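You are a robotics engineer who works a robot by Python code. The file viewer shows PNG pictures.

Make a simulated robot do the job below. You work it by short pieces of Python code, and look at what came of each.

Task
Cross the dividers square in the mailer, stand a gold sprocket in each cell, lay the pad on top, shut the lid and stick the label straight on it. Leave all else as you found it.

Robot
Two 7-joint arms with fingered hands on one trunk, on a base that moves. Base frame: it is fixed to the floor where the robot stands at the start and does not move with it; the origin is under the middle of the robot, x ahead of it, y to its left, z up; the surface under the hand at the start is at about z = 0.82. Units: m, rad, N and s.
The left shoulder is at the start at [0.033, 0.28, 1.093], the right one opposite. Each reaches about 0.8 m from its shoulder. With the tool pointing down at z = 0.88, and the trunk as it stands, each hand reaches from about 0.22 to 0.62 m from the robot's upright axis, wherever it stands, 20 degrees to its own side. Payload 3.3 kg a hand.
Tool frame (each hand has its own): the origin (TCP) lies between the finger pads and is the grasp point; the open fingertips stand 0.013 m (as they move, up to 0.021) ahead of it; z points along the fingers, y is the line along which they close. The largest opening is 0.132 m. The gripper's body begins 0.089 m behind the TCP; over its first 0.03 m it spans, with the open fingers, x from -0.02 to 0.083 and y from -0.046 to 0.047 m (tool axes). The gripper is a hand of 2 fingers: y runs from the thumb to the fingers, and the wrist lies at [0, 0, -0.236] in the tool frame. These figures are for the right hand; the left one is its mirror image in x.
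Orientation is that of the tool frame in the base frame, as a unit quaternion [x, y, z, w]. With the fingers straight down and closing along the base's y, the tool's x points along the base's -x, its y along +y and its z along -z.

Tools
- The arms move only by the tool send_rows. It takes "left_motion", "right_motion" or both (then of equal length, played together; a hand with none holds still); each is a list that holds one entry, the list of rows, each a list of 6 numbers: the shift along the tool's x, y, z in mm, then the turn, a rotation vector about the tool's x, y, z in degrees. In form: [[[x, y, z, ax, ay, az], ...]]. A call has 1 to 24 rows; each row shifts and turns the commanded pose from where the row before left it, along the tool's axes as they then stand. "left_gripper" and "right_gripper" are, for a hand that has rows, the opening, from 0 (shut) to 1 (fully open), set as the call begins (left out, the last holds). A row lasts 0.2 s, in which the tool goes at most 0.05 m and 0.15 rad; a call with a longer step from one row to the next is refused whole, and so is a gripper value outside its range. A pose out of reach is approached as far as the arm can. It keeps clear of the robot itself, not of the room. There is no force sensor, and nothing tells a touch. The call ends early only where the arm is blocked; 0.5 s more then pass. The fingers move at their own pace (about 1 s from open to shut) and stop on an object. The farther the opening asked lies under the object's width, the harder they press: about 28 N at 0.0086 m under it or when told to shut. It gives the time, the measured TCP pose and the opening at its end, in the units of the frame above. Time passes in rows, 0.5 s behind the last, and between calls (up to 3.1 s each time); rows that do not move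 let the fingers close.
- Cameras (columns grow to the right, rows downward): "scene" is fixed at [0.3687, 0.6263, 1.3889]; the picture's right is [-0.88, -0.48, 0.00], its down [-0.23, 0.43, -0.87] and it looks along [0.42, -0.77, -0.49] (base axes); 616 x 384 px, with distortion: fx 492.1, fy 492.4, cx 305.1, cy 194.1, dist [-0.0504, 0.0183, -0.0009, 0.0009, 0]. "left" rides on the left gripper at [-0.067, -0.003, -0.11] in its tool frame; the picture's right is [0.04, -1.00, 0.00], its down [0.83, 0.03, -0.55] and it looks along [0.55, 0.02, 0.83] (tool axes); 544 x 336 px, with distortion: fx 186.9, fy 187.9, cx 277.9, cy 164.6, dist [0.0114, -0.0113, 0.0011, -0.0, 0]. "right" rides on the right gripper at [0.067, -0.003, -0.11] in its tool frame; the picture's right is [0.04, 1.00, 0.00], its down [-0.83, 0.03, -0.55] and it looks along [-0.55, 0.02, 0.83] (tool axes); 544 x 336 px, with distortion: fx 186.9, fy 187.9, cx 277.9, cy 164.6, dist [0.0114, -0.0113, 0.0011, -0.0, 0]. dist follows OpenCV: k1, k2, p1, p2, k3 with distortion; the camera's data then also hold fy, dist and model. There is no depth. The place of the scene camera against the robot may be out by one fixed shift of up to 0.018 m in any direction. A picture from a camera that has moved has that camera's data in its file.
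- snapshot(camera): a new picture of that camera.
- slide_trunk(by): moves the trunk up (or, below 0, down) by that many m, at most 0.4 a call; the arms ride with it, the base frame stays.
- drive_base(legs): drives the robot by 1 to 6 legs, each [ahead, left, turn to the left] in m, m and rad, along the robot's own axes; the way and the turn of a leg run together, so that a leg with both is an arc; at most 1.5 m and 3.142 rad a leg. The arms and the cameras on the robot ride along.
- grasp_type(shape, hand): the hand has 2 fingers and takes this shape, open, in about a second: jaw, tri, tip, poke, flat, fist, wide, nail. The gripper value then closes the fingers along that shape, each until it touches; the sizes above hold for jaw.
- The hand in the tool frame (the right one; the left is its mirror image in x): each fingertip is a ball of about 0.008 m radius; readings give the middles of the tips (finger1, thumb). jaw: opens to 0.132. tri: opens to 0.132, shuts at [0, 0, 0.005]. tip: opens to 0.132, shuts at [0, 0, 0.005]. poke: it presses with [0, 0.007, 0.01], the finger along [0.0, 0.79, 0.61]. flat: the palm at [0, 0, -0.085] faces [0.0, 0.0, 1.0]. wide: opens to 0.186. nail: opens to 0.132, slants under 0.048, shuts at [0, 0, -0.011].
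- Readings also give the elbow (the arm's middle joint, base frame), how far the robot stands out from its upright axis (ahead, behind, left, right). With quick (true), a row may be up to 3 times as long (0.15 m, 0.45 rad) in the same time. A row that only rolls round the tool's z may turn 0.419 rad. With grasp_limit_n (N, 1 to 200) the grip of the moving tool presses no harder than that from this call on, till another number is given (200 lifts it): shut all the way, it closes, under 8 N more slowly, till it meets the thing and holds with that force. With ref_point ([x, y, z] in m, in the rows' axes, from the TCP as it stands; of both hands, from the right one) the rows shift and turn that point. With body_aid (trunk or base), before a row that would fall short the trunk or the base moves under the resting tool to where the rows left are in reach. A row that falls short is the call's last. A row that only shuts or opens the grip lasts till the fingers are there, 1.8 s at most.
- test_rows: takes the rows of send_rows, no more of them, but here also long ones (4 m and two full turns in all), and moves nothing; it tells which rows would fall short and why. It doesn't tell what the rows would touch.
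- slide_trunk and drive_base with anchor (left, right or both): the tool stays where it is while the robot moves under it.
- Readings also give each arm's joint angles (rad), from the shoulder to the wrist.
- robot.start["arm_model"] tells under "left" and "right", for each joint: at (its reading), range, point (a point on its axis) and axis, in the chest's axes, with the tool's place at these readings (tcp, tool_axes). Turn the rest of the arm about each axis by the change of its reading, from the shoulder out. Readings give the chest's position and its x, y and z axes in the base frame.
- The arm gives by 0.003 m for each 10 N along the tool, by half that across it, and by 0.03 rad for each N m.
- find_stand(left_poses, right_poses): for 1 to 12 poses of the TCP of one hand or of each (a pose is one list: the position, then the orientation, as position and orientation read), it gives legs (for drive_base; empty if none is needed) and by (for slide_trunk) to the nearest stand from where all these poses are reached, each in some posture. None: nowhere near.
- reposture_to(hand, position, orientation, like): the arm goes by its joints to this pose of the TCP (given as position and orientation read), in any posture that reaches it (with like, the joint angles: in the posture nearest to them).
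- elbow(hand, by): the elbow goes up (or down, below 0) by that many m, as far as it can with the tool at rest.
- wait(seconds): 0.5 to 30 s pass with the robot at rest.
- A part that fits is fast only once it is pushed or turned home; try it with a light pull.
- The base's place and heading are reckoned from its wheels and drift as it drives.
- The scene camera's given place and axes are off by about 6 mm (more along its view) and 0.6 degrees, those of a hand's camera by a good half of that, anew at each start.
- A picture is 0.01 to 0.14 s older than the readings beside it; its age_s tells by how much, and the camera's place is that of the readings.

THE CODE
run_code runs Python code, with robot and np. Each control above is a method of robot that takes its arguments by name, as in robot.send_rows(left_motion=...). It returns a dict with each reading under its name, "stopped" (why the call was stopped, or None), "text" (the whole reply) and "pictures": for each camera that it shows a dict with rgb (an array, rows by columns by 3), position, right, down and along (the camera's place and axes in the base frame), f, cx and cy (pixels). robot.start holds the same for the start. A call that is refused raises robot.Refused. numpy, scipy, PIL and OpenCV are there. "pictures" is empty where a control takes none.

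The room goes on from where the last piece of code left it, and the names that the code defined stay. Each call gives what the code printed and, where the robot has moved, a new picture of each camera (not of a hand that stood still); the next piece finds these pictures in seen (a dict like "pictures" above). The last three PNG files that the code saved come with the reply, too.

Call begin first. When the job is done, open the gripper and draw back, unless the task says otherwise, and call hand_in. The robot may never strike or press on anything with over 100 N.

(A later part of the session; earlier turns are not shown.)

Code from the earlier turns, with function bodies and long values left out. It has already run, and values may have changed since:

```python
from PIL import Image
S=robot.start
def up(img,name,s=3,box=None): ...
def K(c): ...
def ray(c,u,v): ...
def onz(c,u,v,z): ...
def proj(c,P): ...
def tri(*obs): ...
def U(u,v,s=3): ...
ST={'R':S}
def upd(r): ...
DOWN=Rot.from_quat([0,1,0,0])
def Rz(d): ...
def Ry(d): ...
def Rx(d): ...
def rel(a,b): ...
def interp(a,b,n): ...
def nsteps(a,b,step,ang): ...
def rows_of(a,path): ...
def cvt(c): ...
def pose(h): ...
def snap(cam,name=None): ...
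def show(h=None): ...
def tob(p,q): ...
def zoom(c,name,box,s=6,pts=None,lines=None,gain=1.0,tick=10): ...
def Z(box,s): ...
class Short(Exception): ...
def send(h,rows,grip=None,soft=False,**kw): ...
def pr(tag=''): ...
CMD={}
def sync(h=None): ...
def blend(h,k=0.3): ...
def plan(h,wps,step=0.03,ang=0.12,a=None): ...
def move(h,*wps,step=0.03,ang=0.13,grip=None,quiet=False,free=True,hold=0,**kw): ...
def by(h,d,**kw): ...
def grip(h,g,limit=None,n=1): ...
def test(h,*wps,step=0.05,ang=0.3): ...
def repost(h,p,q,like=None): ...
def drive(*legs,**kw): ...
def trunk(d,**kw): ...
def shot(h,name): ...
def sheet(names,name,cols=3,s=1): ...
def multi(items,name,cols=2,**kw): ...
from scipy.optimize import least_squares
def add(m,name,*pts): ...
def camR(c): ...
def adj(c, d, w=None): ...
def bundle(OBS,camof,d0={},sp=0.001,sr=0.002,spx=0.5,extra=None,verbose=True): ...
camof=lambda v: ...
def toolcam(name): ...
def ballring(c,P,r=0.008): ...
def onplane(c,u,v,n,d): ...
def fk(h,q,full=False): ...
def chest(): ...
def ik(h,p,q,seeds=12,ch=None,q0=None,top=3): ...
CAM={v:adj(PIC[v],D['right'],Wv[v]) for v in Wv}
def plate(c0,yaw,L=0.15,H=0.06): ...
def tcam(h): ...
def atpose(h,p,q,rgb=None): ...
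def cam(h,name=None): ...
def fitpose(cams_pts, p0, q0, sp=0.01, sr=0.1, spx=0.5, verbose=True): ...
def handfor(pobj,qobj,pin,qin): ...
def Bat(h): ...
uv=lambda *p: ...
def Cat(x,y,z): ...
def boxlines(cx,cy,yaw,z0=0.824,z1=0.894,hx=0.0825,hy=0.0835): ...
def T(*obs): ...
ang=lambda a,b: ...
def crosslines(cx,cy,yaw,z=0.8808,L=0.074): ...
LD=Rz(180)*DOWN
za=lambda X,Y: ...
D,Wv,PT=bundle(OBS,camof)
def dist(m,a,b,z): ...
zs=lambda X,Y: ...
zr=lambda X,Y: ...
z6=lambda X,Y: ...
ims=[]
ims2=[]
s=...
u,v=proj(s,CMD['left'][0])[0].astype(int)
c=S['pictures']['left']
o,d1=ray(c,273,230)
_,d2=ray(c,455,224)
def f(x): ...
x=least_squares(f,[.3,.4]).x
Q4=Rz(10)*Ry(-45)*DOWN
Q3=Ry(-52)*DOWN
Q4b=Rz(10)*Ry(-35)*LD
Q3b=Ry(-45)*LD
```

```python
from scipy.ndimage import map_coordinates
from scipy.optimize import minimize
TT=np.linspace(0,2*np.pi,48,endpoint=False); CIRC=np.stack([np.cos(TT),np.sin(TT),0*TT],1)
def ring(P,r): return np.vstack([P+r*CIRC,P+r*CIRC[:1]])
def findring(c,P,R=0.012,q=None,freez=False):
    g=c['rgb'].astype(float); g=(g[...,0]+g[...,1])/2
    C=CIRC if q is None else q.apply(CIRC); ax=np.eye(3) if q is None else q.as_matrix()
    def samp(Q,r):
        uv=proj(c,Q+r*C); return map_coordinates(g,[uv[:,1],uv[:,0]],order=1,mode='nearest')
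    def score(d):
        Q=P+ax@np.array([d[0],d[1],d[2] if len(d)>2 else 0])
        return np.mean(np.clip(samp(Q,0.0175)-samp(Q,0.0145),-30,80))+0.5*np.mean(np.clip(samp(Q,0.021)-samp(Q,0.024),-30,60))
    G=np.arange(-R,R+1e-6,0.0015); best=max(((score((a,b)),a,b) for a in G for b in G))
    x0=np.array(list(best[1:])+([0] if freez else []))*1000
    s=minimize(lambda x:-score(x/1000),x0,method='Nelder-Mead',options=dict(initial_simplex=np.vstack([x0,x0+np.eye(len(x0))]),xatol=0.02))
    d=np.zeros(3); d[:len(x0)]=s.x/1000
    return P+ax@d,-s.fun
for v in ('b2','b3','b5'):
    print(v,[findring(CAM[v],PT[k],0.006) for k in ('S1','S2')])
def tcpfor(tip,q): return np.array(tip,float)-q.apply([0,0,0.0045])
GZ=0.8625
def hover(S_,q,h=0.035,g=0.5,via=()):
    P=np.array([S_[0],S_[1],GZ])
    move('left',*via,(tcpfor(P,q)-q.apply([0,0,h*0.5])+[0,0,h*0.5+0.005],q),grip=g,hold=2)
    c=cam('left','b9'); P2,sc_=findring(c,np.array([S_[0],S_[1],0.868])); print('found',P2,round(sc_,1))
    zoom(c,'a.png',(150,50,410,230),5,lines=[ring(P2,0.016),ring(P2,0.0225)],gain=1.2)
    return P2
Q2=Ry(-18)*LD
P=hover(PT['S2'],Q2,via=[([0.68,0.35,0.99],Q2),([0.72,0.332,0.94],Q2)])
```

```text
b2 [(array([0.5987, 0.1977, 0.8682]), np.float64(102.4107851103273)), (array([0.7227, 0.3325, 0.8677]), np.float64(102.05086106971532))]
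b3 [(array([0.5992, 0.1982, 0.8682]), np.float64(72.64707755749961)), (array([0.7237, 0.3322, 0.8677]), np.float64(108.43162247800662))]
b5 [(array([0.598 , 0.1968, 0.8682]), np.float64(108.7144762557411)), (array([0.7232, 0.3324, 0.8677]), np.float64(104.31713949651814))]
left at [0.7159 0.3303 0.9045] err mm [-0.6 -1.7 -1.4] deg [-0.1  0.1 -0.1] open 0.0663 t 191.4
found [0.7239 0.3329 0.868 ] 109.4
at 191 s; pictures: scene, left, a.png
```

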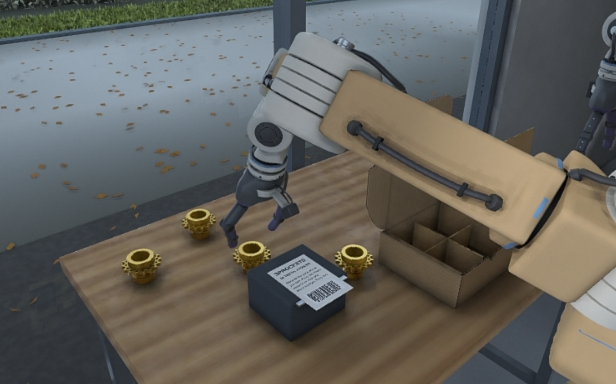

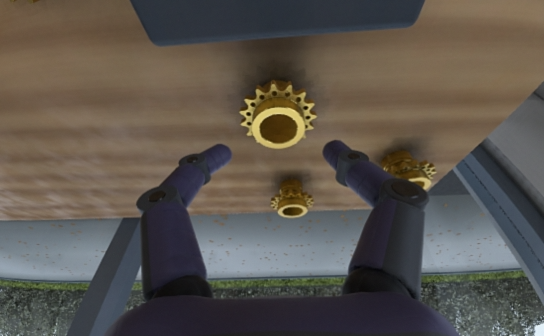

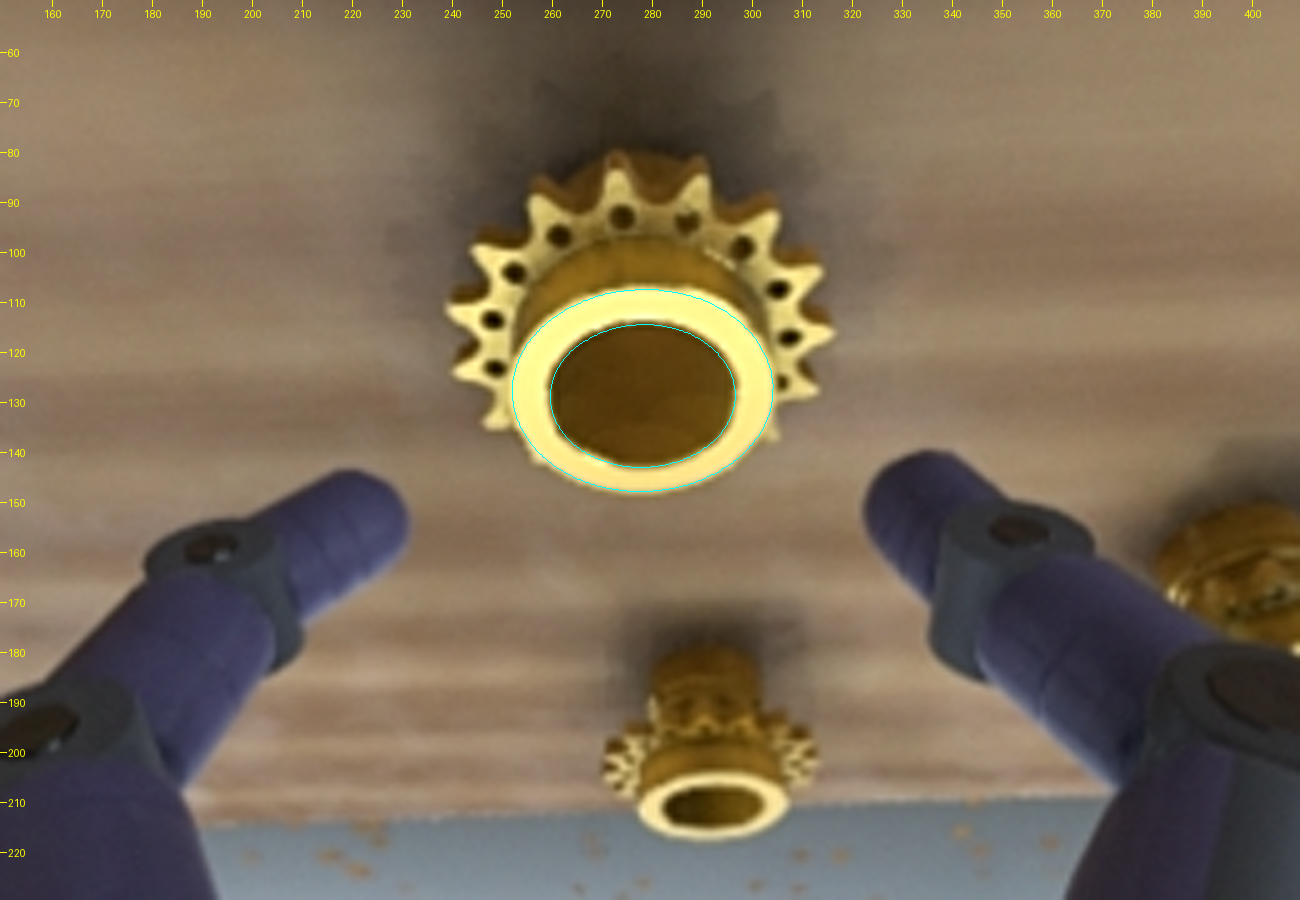

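```python
def take(P,q,lift=0.012):
    move('left',(tcpfor([P[0],P[1],GZ],q),q),step=0.008,hold=2,free=False)
    cam('left','b10')
    grip('left',0.22,n=3)
    cam('left','b11')
    by('left',[0,0,lift],step=0.004,hold=1)
    c=cam('left','b12')
    P2,s_=findring(c,np.array([P[0],P[1],0.868+lift]),0.004,freez=True)
    print('in hand top',P2,'rel. to tcp (world)',P2-CMD['left'][0],round(s_,1))
    multi([(k,(190,90,370,210),3) for k in ('b10','b11','b12')],'a.png',cols=3,gain=1.2)
    return P2-CMD['left'][0]
off=take(P,Q2)
```

```text
left at [0.7232 0.333  0.8678] err mm [0.7 0.2 1. ] deg [-0.1  0.1 -0.1] open 0.0663 t 192.9
left open 0.0479 tips [[-0.0005, 0.0325, 0.006], [0.0005, -0.0312, 0.0045]]
left at [0.7247 0.3335 0.8788] err mm [2.1 0.6 0. ] deg [-0.1  0.1 -0.1] open 0.0479 t 195.3
in hand top [0.7213 0.3344 0.8796] rel. to tcp (world) [-0.0018  0.0014  0.0008] 110.0
at 195 s; pictures: scene, left, a.png
```

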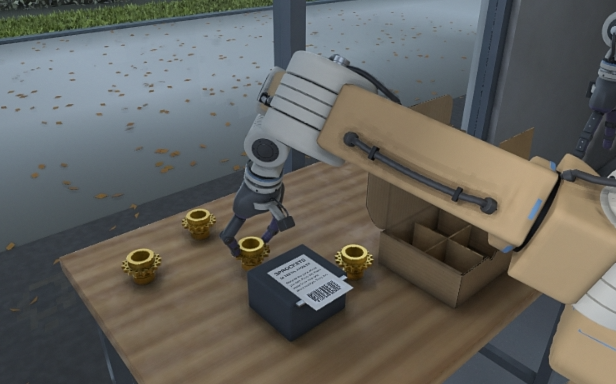

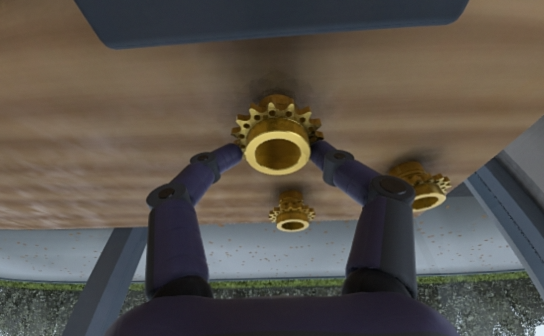

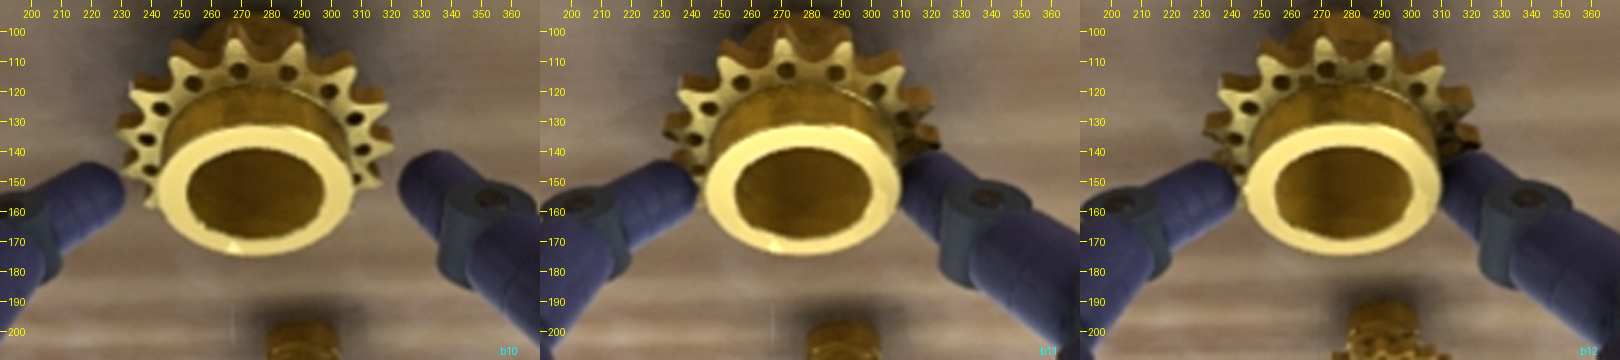

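```python
def setdown(xy,q,off,z0=0.868,g=0.5,rise=0.06):
    p=np.array([xy[0],xy[1],z0])-off
    move('left',(p+[0,0,0.012],q),step=0.015,hold=1)
    move('left',(p+[0,0,-0.0005],q),step=0.004,hold=2,free=False)
    grip('left',g,n=2)
    by('left',[0,0,rise],step=0.015,hold=1)
    c=cam('left','b9'); P2,s_=findring(c,np.array([xy[0],xy[1],z0]),0.008); print('stands at',P2,round(s_,1)); return P2
Y=Rz(-70); q=Y*Q2
if test('left',([0.71,0.335,0.975],Q2),([0.55,0.34,0.975],Rz(-35)*Q2),([0.425,0.34,0.975],q),([0.425,0.34,0.867],q)):
    move('left',([0.722,0.333,0.93],Q2),([0.71,0.335,0.975],Q2),step=0.015)
    move('left',([0.55,0.34,0.975],Rz(-35)*Q2),([0.425,0.34,0.975],q),step=0.02,ang=0.08)
    T2=setdown((0.425,0.34),q,Y.apply(off))
```

```text
every row is in reach
left at [0.7101 0.3354 0.9735] err mm [ 0.1  0.4 -1.5] deg [ 0.   0.1 -0. ] open 0.0479 t 197.3
left at [0.4234 0.3398 0.9743] err mm [-1.6 -0.2 -0.7] deg [0.2 0.3 0.4] open 0.048 t 201.7
left at [0.4252 0.3345 0.8782] err mm [ 0.9 -3.3 -1. ] deg [-0.2 -0.2 -0.2] open 0.048 t 203.5
left at [0.4255 0.3371 0.8692] err mm [ 1.2 -0.7  2.5] deg [-0.  -0.1 -0.1] open 0.0476 t 204.8
left open 0.0671 tips [[0.0002, 0.0416, 0.0045], [0.0, -0.0424, 0.0044]]
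left at [0.4246 0.3383 0.9281] err mm [0.3 0.4 1.4] deg [-0.1 -0.2 -0.1] open 0.0667 t 207.3
stands at [0.4263 0.3407 0.868 ] 63.6
at 207 s; pictures: scene, left
```

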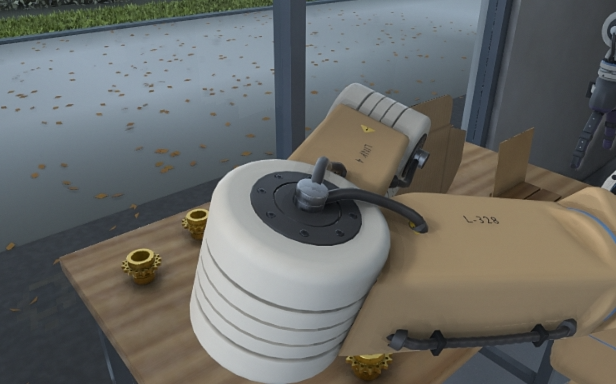

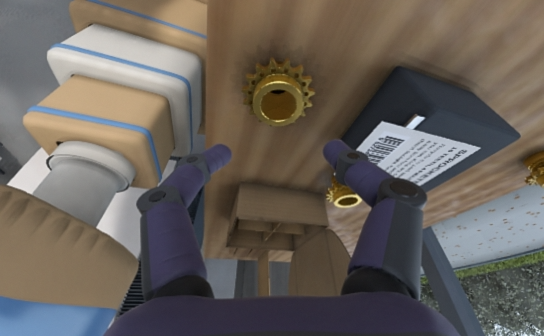

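```python
show('left')
by('left',[0.02,0,0.06])
P=hover(PT['S3'],Q3b,via=[([0.60,0.35,1.0],Ry(-20)*LD),([0.80,0.35,0.99],Q3b)]); show('left')
```

```text
left p [0.4246 0.3383 0.9281] z [ 0.109 -0.292 -0.95 ] y [-0.94  -0.341 -0.004] open 0.0667 q [ 2.33  1.26 -2.05  2.51 -1.2   0.28  0.07] elb [0.27 0.6  1.22]
 chest [0.1581 0.0463 1.1536] base [0.1551, -0.0125, -0.383] trunk [-0.434, 0.326]
left at [0.4446 0.3351 0.9889] err mm [ 0.2 -2.8  1.8] deg [-0.  -0.1 -0.1] open 0.0667 t 208.4
left at [0.8751 0.3521 0.9012] err mm [3.1 2.4 0.6] deg [ 0. -0. -0.] open 0.0667 t 213.7
found [0.884  0.3492 0.868 ] 109.7
left p [0.8751 0.3521 0.9012] z [ 0.707 -0.    -0.707] y [-0. -1. -0.] open 0.0667 q [ 1.7   0.31 -2.15  0.74 -0.56  0.02  0.65] elb [0.46 0.39 1.17]
 chest [0.1605 0.0456 1.1533] base [0.1551, -0.0125, -0.383] trunk [-0.434, 0.326]
at 214 s; pictures: scene, left, a.png
```

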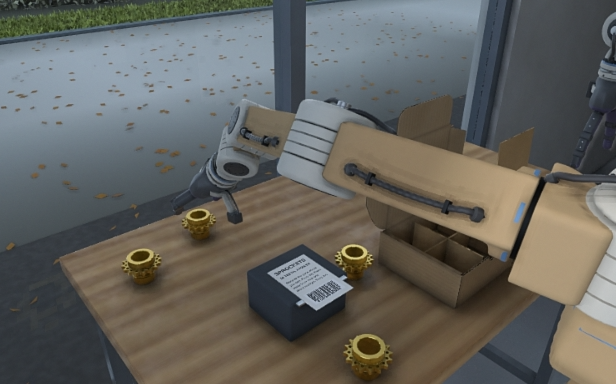

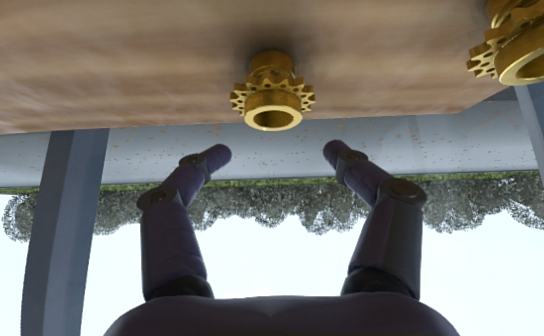

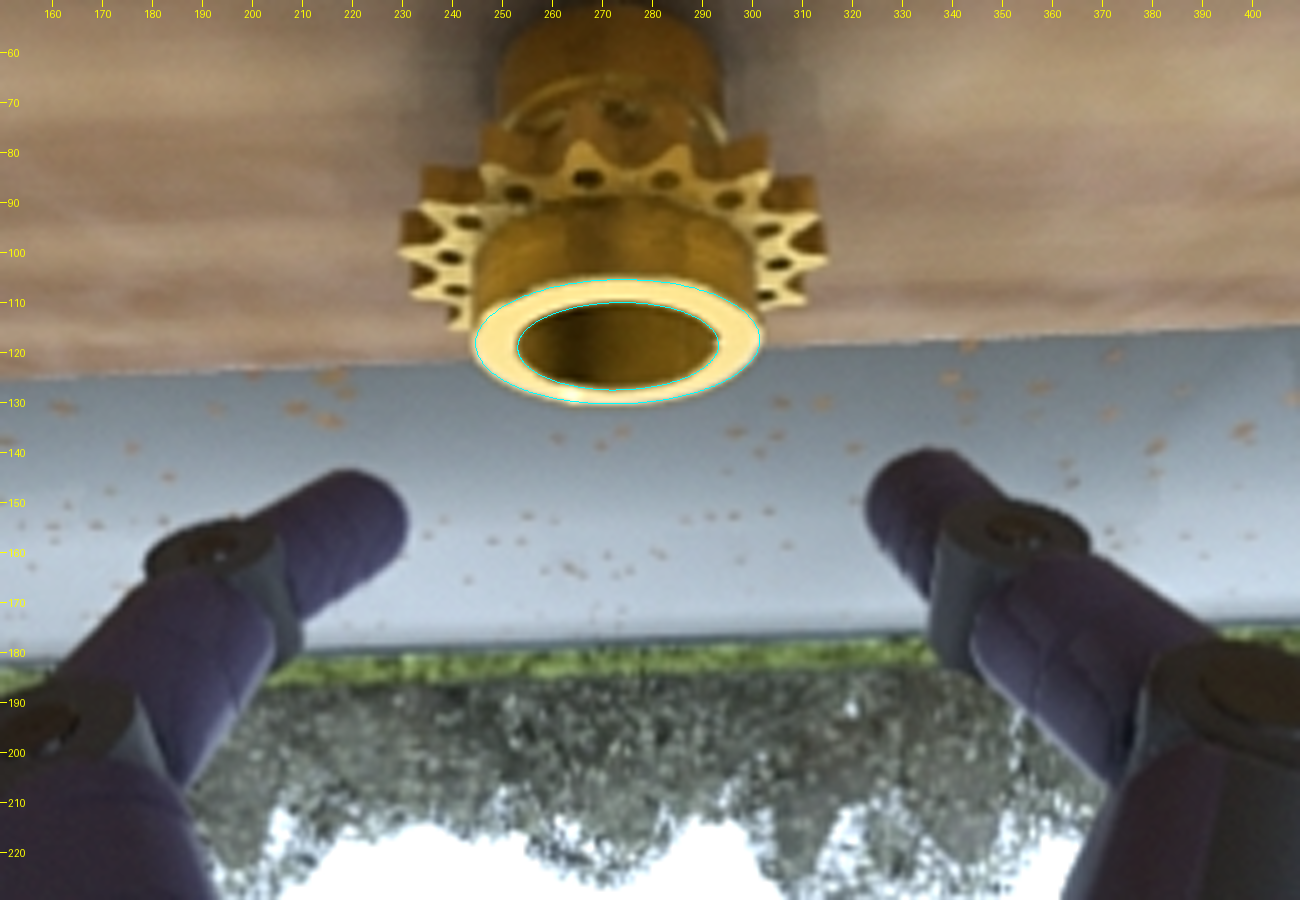

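```python
P=np.array([0.8865,0.3494,0.868]); off=take(P,Q3b)
```

```text
left at [0.8851 0.3501 0.864 ] err mm [ 1.8  0.7 -1.7] deg [ 0.1 -0.   0.1] open 0.0667 t 216.0
left open 0.048 tips [[0.0002, 0.0336, 0.0059], [0.0005, -0.0311, 0.004]]
left at [0.883  0.3507 0.8759] err mm [-0.3  1.3 -1.8] deg [ 0. -0. -0.] open 0.0402 t 218.6
in hand top [0.8885 0.3503 0.8801] rel. to tcp (world) [0.0053 0.0005 0.003 ] 8.0
at 219 s; pictures: scene, left, a.png
```

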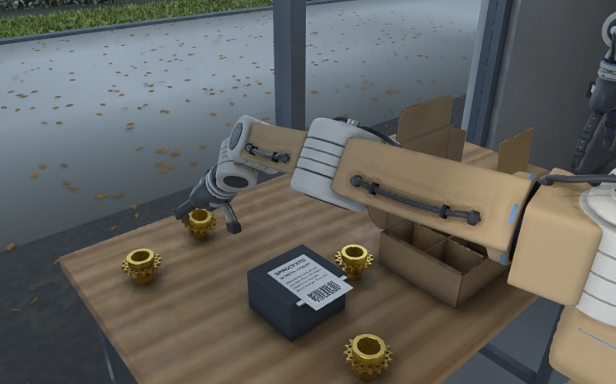

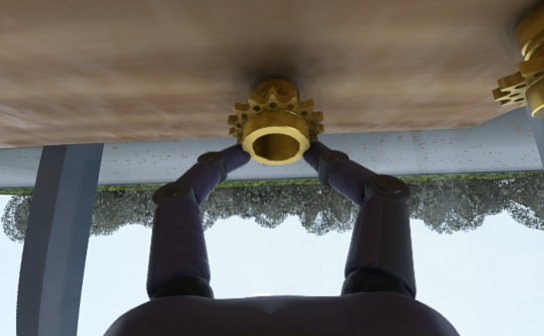

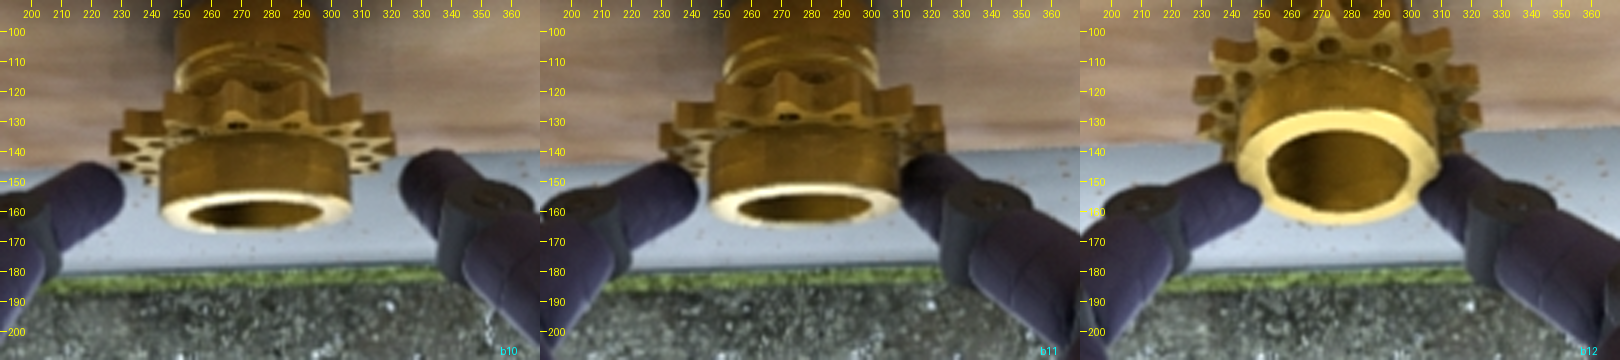

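```python
s=cam('scene','s5'); c=cam('left','b13')
multi([('s2',(170,195,240,250),10),('s5',(170,195,240,250),10)],'a.png',gain=1.3)
multi([('b11',(210,55,345,180),6),('b13',(210,55,345,180),6)],'b.png',gain=1.3)
for tilt in (10,15,20,25,30):
    print(tilt,findring(c,np.array([0.882,0.35,0.872]),0.008,q=Ry(-tilt),freez=True))
```

```text
10 (array([0.8685, 0.3502, 0.8739]), np.float64(76.99409576715581))
15 (array([0.8713, 0.3503, 0.874 ]), np.float64(100.26657772100323))
20 (array([0.8803, 0.3503, 0.8709]), np.float64(104.59644813035645))
25 (array([0.8841, 0.3501, 0.8698]), np.float64(100.89257807178485))
30 (array([0.8894, 0.3498, 0.8681]), np.float64(78.42960474490039))
at 219 s; pictures: a.png, b.png
```

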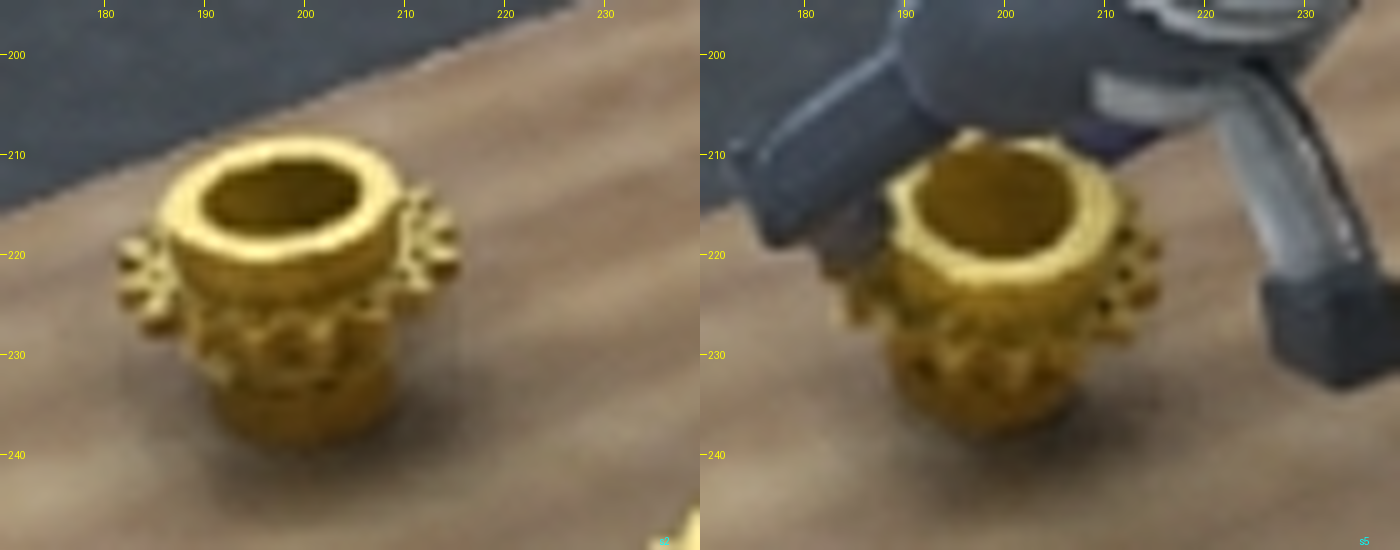

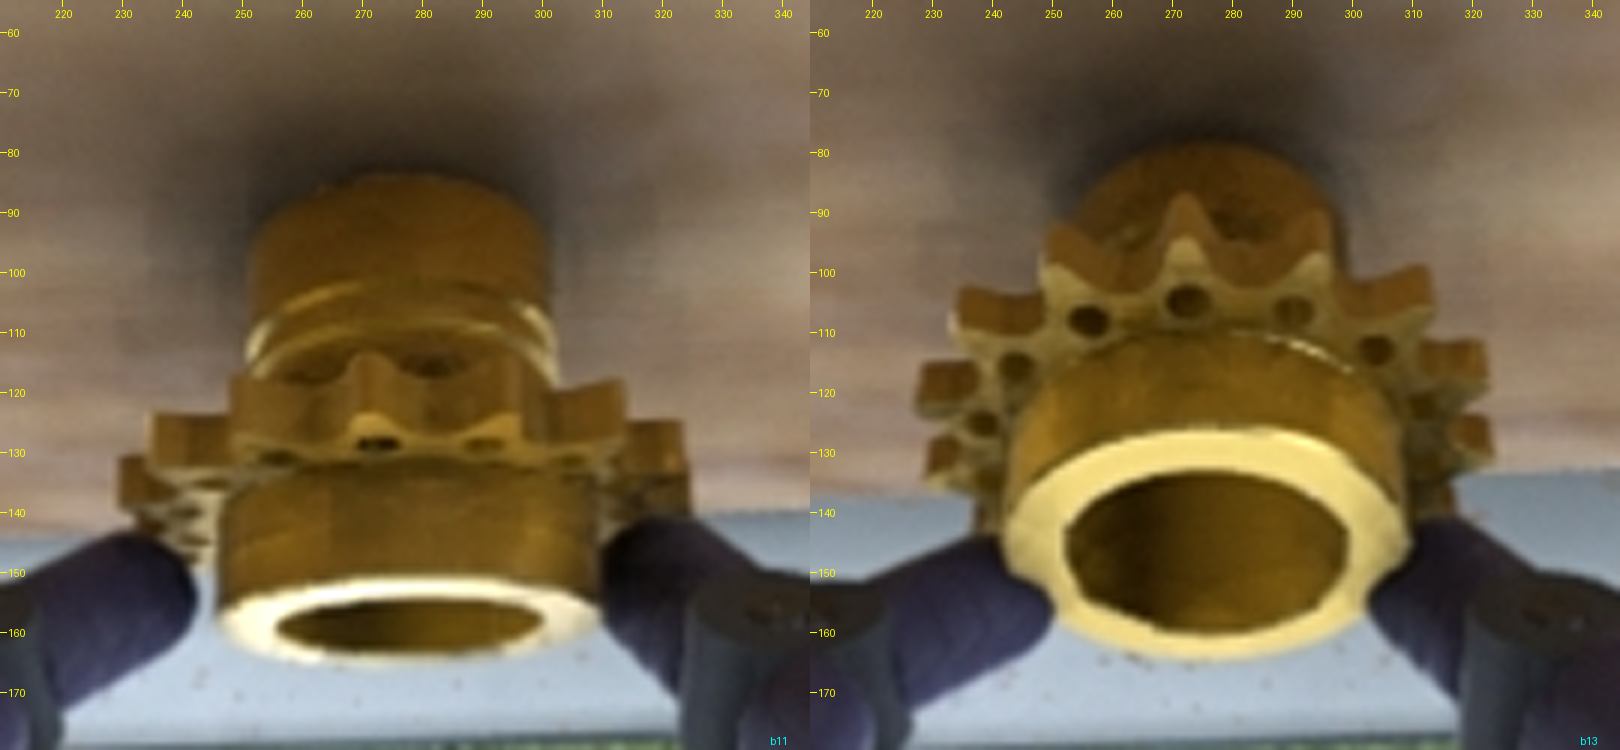

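```python
p,q=CMD['left']; piv=np.array([0.879,p[1],0.819]); tip=p+q.apply([0,0,0.0045])
wps=[(piv+Ry(a).apply(tip-piv)-q.apply([0,0,0.0045]),q) for a in (4,8,12,15,18)]
if test('left',*wps):
    move('left',*wps,step=0.003,hold=2,free=False); cam('left','b10')
    grip('left',0.5,n=3); cam('left','b11')
    by('left',[-0.012,0,0.03],step=0.01,hold=2); c=cam('left','b12')
    P,s_=findring(c,np.array([0.898,0.35,0.868]),0.015); print(P,s_)
    multi([(k,(190,60,370,210),3) for k in ('b10','b11','b12')],'a.png',cols=3,gain=1.2)
```

```text
every row is in reach
left at [0.8998 0.3499 0.8754] err mm [-0.   0.1  3.2] deg [ 0.1 -0.3 -0. ] open 0.0392 t 222.8
left open 0.0665 tips [[0.0003, 0.0421, 0.0048], [0.0005, -0.0422, 0.0051]]
left at [0.8895 0.3489 0.9008] err mm [ 1.7 -0.9 -1.4] deg [0.2 0.1 0.2] open 0.0665 t 226.5
[0.9089 0.35   0.868 ] 108.67999648288348
at 226 s; pictures: scene, left, a.png
```

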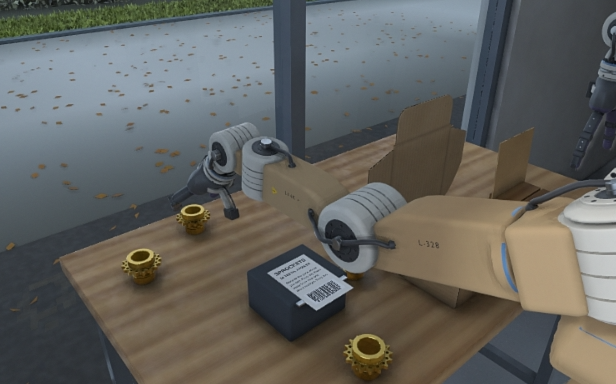

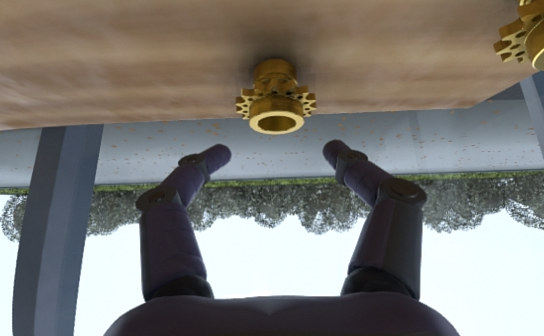

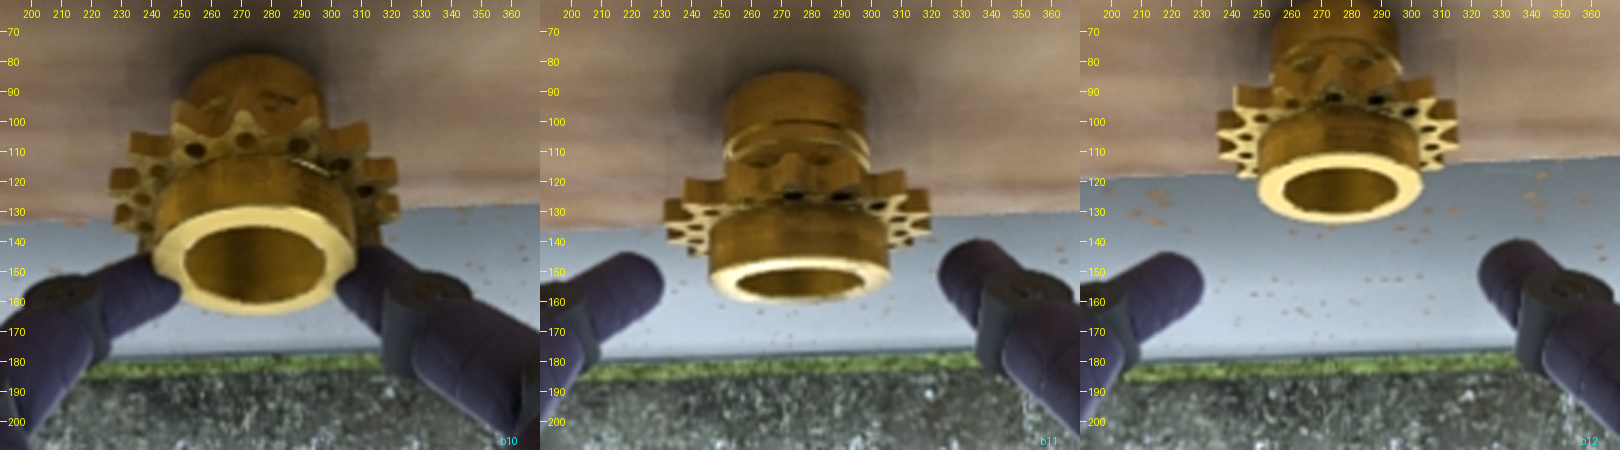

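```python
show('left')
c=CAM['b11']; P_,s_=findring(c,np.array([0.909,0.35,0.868]),0.003,freez=True); print(P_,s_)
S3=np.array([0.909,0.35,0.868])
zoom(c,'a.png',(215,70,335,175),12,lines=[ring(P_,0.0225),ring(P_-[0,0,0.012],0.0225),ring(P_-[0,0,0.012],0.035),ring(P_-[0,0,0.018],0.035),ring(P_-[0,0,0.048],0.019)],gain=1.4);
```

```text
left p [0.8895 0.3489 0.9008] z [ 0.707  0.005 -0.708] y [ 0.003 -1.    -0.003] open 0.0665 q [ 1.14  0.03  0.06  0.65 -0.   -0.97 -1.63] elb [0.45 0.33 1.05]
 chest [0.1604 0.0445 1.1547] base [0.1551, -0.0125, -0.383] trunk [-0.434, 0.326]
[0.9123 0.3498 0.8668] 82.16889795345797
at 226 s; pictures: a.png
```

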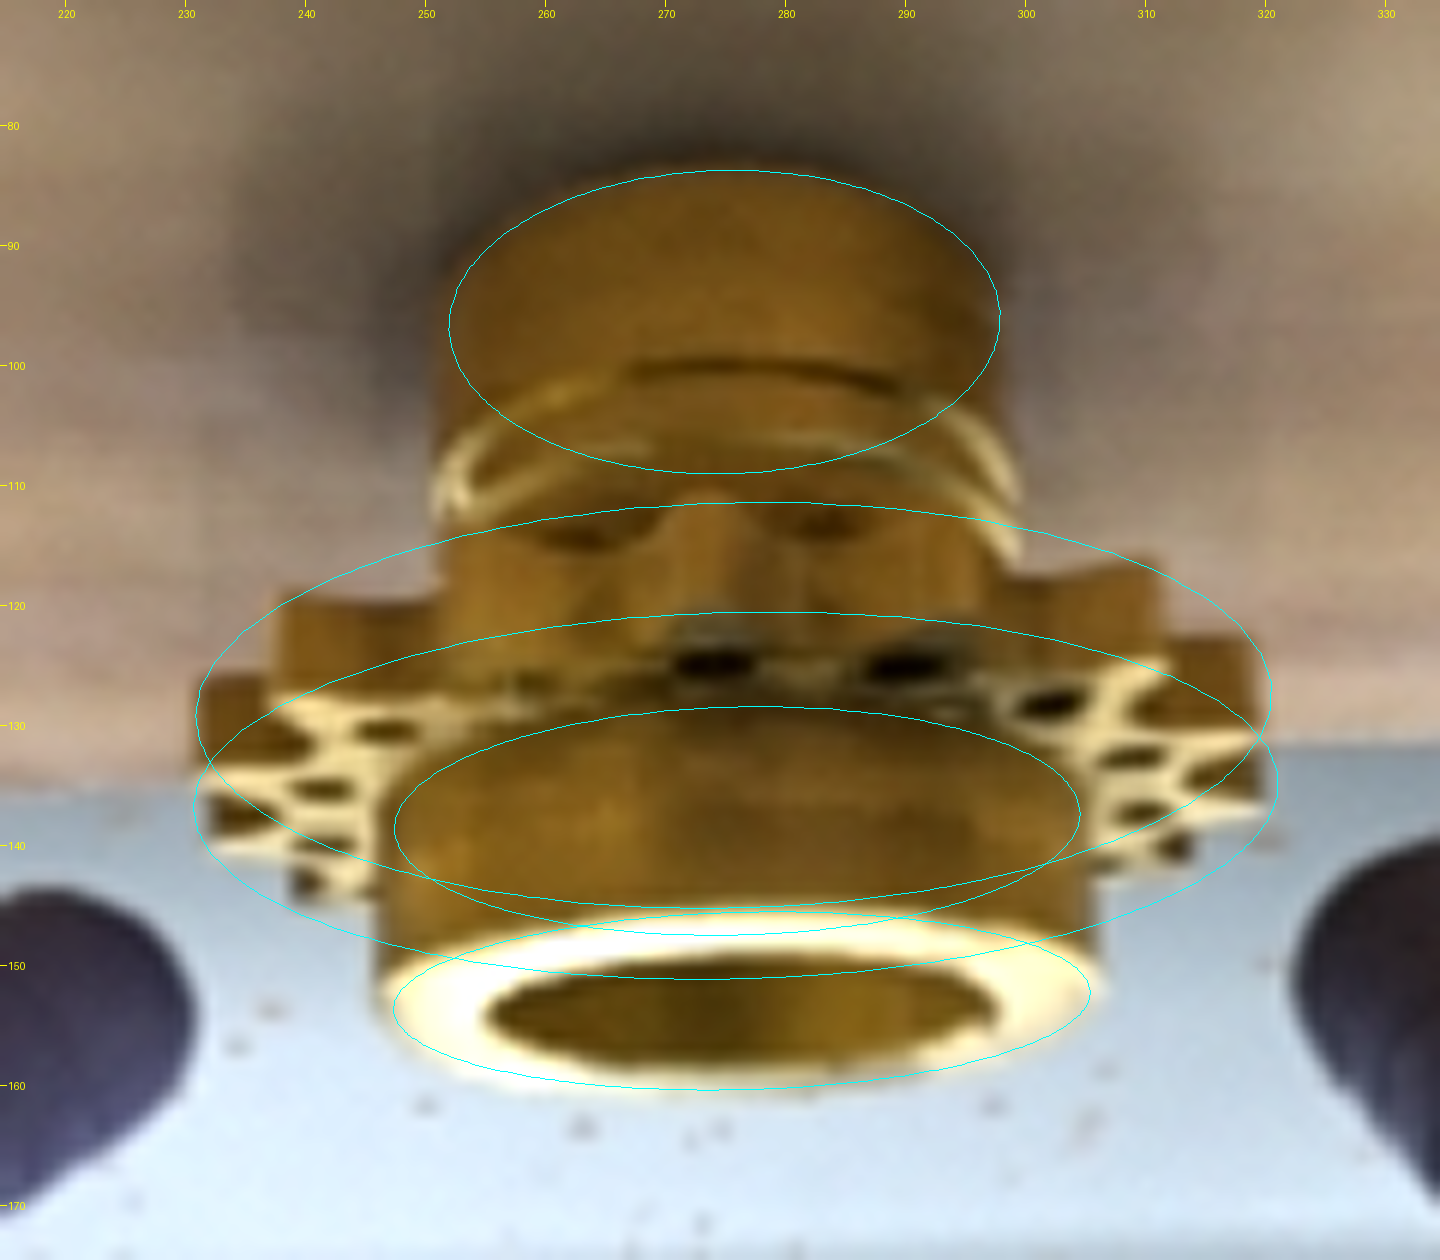

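```python
by('left',[-0.06,0,0.09])
print(ik('left',[0.45,0.34,0.98],LD,seeds=6))
test('left',([0.62,0.36,1.02],Ry(-20)*LD),([0.45,0.34,0.98],LD),([0.426,0.3407,0.87],LD))
show('left')
```

```text
left at [0.8302 0.3502 0.99  ] err mm [ 1.8  0.6 -1.8] deg [ 0.1 -0.  -0. ] open 0.0665 t 227.8
[]
every row is in reach
left p [0.8302 0.3502 0.99  ] z [ 0.707  0.002 -0.707] y [ 0.001 -1.    -0.002] open 0.0665 q [ 1.    0.02  0.07  1.29 -0.03 -1.46 -1.61] elb [0.43 0.33 1.01]
 chest [0.1602 0.0445 1.1547] base [0.1551, -0.0125, -0.383] trunk [-0.434, 0.326]
at 228 s; pictures: scene, left
```

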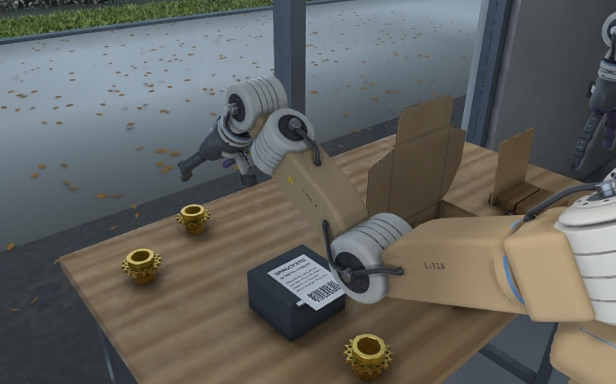

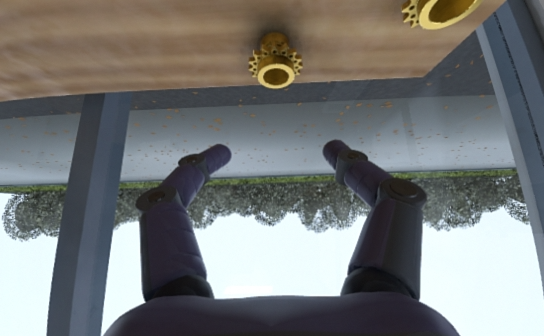

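```python
print(ik('left',*CMD['left'],seeds=0,q0=[1.9,0.6,-2.15,1.2,-0.9,0.02,0.65]))
r=upd(robot.elbow(hand='left',by=0.2)); show('left')
```

```text
[(0.52, array([ 1.79,  0.54, -1.69,  1.1 , -0.95, -0.27,  0.52]), array([0.44, 0.45, 1.2 ]))]
left p [0.8296 0.3498 0.9905] z [ 0.707  0.005 -0.708] y [ 0.005 -1.    -0.002] open 0.0664 q [ 1.51  0.52 -1.02  1.05 -1.14 -0.63  0.18] elb [0.44 0.45 1.14]
 chest [0.1607 0.0454 1.1534] base [0.1551, -0.0125, -0.383] trunk [-0.434, 0.326]
at 230 s; pictures: scene
```

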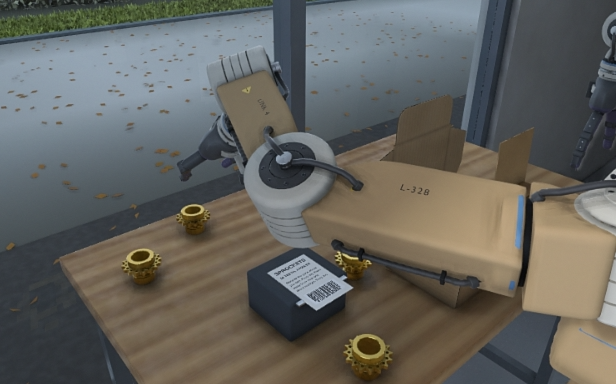

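```python
r=upd(robot.elbow(hand='left',by=0.1)); show('left')
move('left',([0.62,0.36,1.02],Ry(-20)*LD)); show('left')
QV=Rz(-30)*LD
move('left',([0.45,0.34,0.97],QV)); show('left')
P=hover(T2,QV)
def meas(n=3):
    return np.mean([ST['R']['left_opening']],0)
for k,z in enumerate((0.8665,0.8645,0.8625,0.8605)):
    move('left',(tcpfor([P[0],P[1],z],QV),QV),step=0.008,hold=2,free=False)
    grip('left',0.25,limit=4,n=6); cam('left','b%d'%(20+k))
    grip('left',0.44,n=3)
multi([('b%d'%(20+k),(215,100,345,190),6) for k in range(4)],'a.png',gain=1.6)
```

```text
left p [0.8286 0.3501 0.9901] z [ 0.707  0.003 -0.707] y [ 0.002 -1.    -0.001] open 0.0664 q [ 2.    0.48 -2.13  1.19 -0.76 -0.09  0.78] elb [0.43 0.44 1.24]
 chest [0.1602 0.0452 1.1526] base [0.1551, -0.0125, -0.383] trunk [-0.434, 0.326]
left at [0.6174 0.3603 1.0214] err mm [-2.6  0.3  1.4] deg [-0.  -0.2  0. ] open 0.0664 t 234.6
left p [0.6174 0.3603 1.0214] z [ 0.345  0.    -0.939] y [ 0.001 -1.     0.   ] open 0.0664 q [ 2.37  0.72 -2.07  1.81 -1.28  0.24  1.06] elb [0.36 0.5  1.3 ]
 chest [0.1596 0.0457 1.151 ] base [0.1551, -0.0125, -0.383] trunk [-0.434, 0.326]
left at [0.45   0.339  0.9722] err mm [ 0.  -1.   2.2] deg [ 0.1 -0.4 -0.3] open 0.0664 t 236.3
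left p [0.45   0.339  0.9722] z [ 0.006  0.002 -1.   ] y [-0.504 -0.864 -0.004] open 0.0664 q [ 2.47  0.79 -2.11  2.3  -1.27  0.49  0.91] elb [0.33 0.52 1.31]
 chest [0.1585 0.0454 1.1513] base [0.1551, -0.0125, -0.383] trunk [-0.434, 0.326]
left at [0.427  0.3432 0.908 ] err mm [0.6 2.5 1. ] deg [-0.3  0.3  0. ] open 0.0664 t 238.0
found [0.4256 0.34   0.868 ] 94.0
left at [0.4249 0.3406 0.8722] err mm [-0.8  0.6  1.2] deg [0.2 0.1 0.1] open 0.0664 t 239.5
left open 0.0405 tips [[0.0006, 0.0296, 0.0052], [0.0004, -0.0275, 0.0048]]
left open 0.0579 tips [[-0.0002, 0.0369, 0.0044], [0.0, -0.0386, 0.006]]
left at [0.4265 0.34   0.8706] err mm [ 0.9 -0.   1.6] deg [0.2 0.1 0.1] open 0.0579 t 243.6
left open 0.0424 tips [[-0.0005, 0.0288, 0.0044], [-0.0002, -0.0287, 0.0052]]
left open 0.0578 tips [[-0.0009, 0.0369, 0.0052], [0.0004, -0.0374, 0.0052]]
left at [0.4257 0.3393 0.8683] err mm [ 0.1 -0.7  1.3] deg [0.2 0.1 0.1] open 0.0578 t 247.3
left open 0.047 tips [[0.0003, 0.033, 0.0055], [0.0002, -0.0309, 0.005]]
left open 0.0584 tips [[0.0003, 0.0375, 0.005], [0.0002, -0.0373, 0.0034]]
left at [0.4252 0.3412 0.8654] err mm [-0.5  1.1  0.4] deg [0.2 0.1 0.1] open 0.0585 t 251.2
left open 0.0492 tips [[0.0002, 0.0331, 0.0045], [0.0001, -0.031, 0.0036]]
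left open 0.0601 tips [[-0.0003, 0.0388, 0.0057], [0.0008, -0.0376, 0.0051]]
at 254 s; pictures: scene, left, a.png
```

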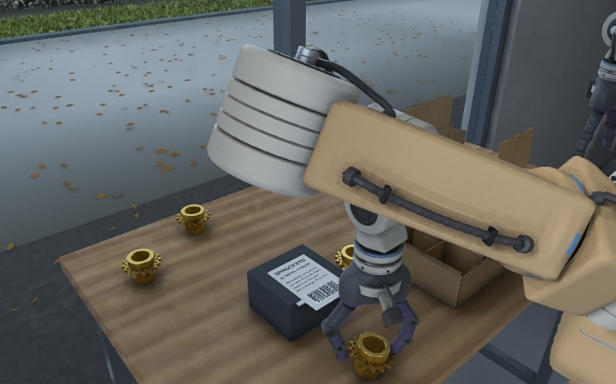

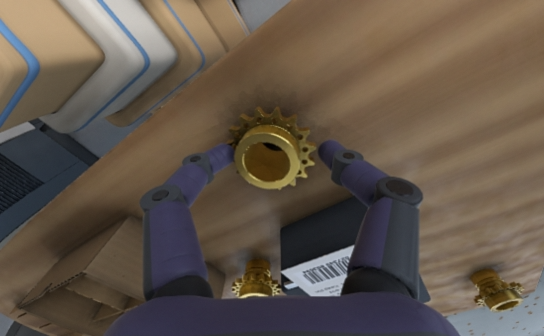

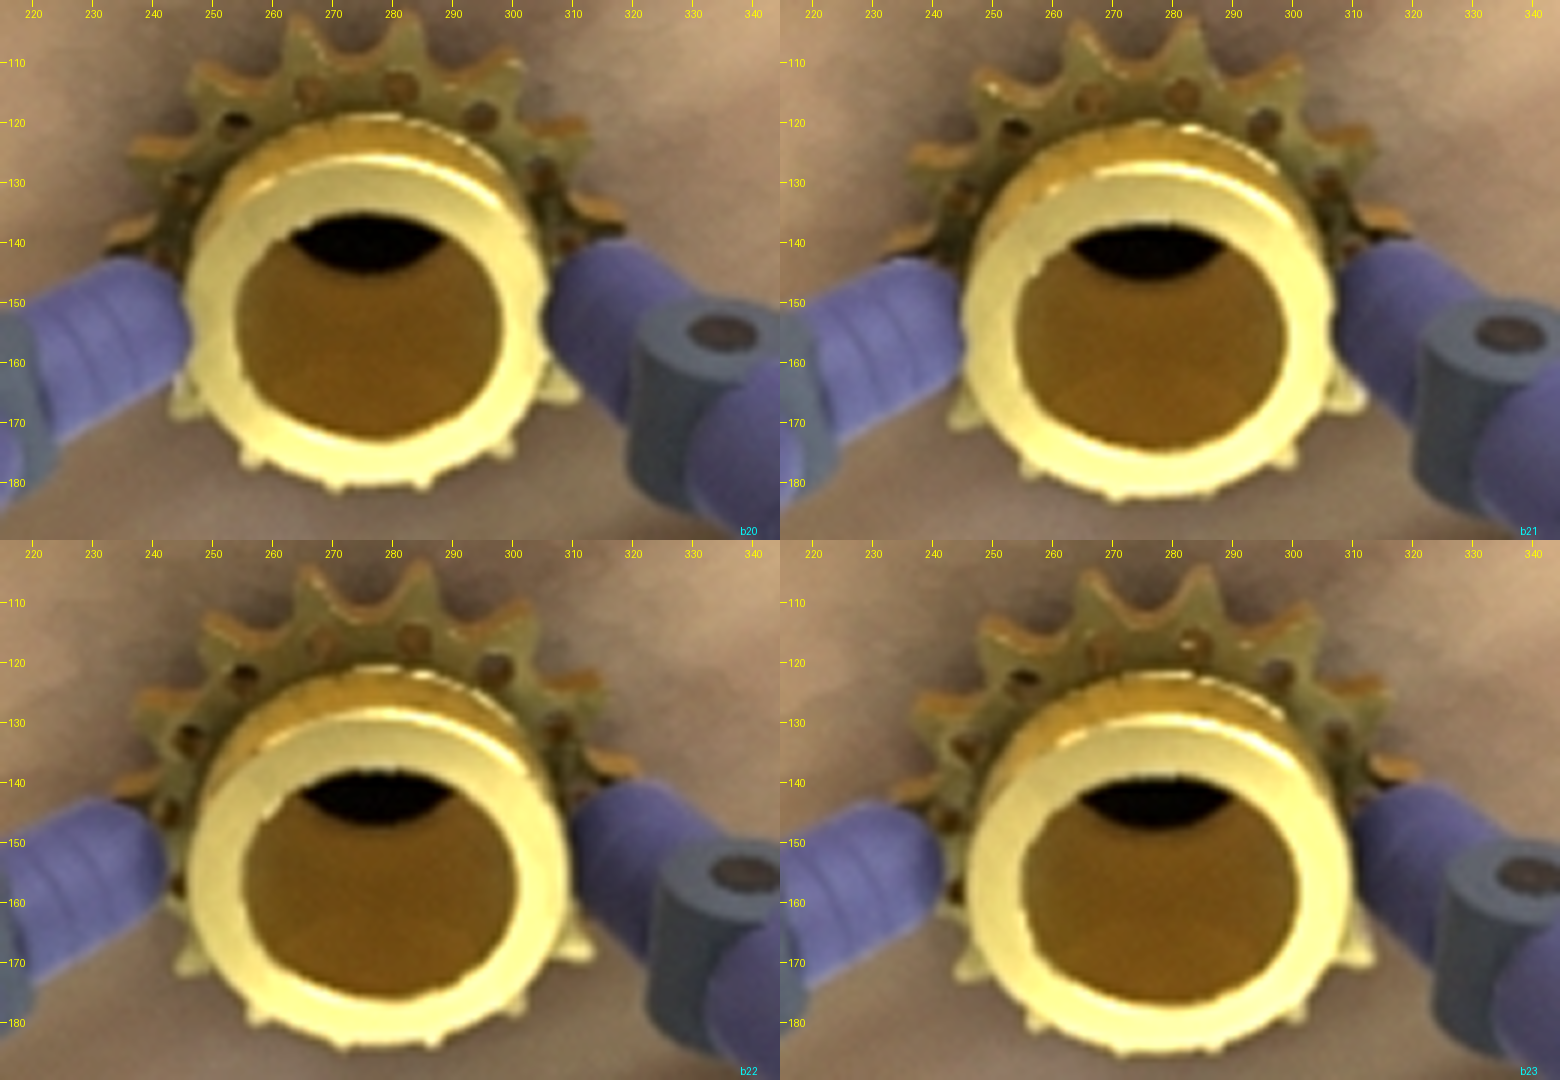

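```python
by('left',[0,0,0.008],step=0.002,hold=2,free=False); cam('left','b9')
by('left',[0,0,0.025],step=0.008,hold=2,grip=0.46); c=cam('left','b10')
P,s_=findring(c,P); print(P,s_)
GZ=0.8645
def take(P,q,lift=0.012,lim=20):
    move('left',(tcpfor([P[0],P[1],GZ],q),q),step=0.006,hold=3,free=False)
    c=cam('left','b10'); P1,s_=findring(c,np.array([P[0],P[1],0.868]),0.004); print('seen before pinch',P1,round(s_,1))
    r=grip('left',0.22,limit=lim,n=5)
    cam('left','b11')
    if r['left_opening']>0.0455: 
        print('too wide; not lifting'); multi([(k,(190,90,370,210),3) for k in ('b10','b11')],'a.png',cols=3,gain=1.2); return None
    by('left',[0,0,0.004],step=0.002,free=False); by('left',[0,0,lift-0.004],step=0.004,hold=1)
    c=cam('left','b12')
    P2,s_=findring(c,np.array([P[0],P[1],0.868+lift]),0.004,freez=True)
    print('in hand top',P2,'rel. to tcp (world)',P2-CMD['left'][0],round(s_,1))
    multi([(k,(190,90,370,210),3) for k in ('b10','b11','b12')],'a.png',cols=3,gain=1.2)
    return P2-CMD['left'][0]
if s_>60: off=take(P,QV)
```

```text
left at [0.4253 0.3398 0.8714] err mm [-0.3 -0.2 -1.6] deg [0.2 0.1 0.1] open 0.0577 t 255.5
left at [0.4245 0.3401 0.8967] err mm [-1.1  0.  -1.3] deg [0.2 0.1 0.1] open 0.06 t 256.8
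[0.4263 0.3405 0.868 ] 95.35221705045632
left at [0.4263 0.3412 0.8701] err mm [-0.1  0.7  1.1] deg [0.2 0.1 0.1] open 0.06 t 258.5
seen before pinch [0.4248 0.3403 0.868 ] 103.5
left open 0.04 tips [[0.0001, 0.0289, 0.0051], [0.0001, -0.0262, 0.0041]]
left at [0.4272 0.3401 0.8739] err mm [ 0.9 -0.4  0.9] deg [ 0.1 -0.   0.1] open 0.04 t 261.2
left at [0.4266 0.3403 0.8812] err mm [ 0.3 -0.2  0.2] deg [ 0.1 -0.   0.1] open 0.04 t 261.9
in hand top [0.4241 0.3411 0.8837] rel. to tcp (world) [-0.0024  0.0007  0.0026] 98.0
at 262 s; pictures: scene, left, a.png
```

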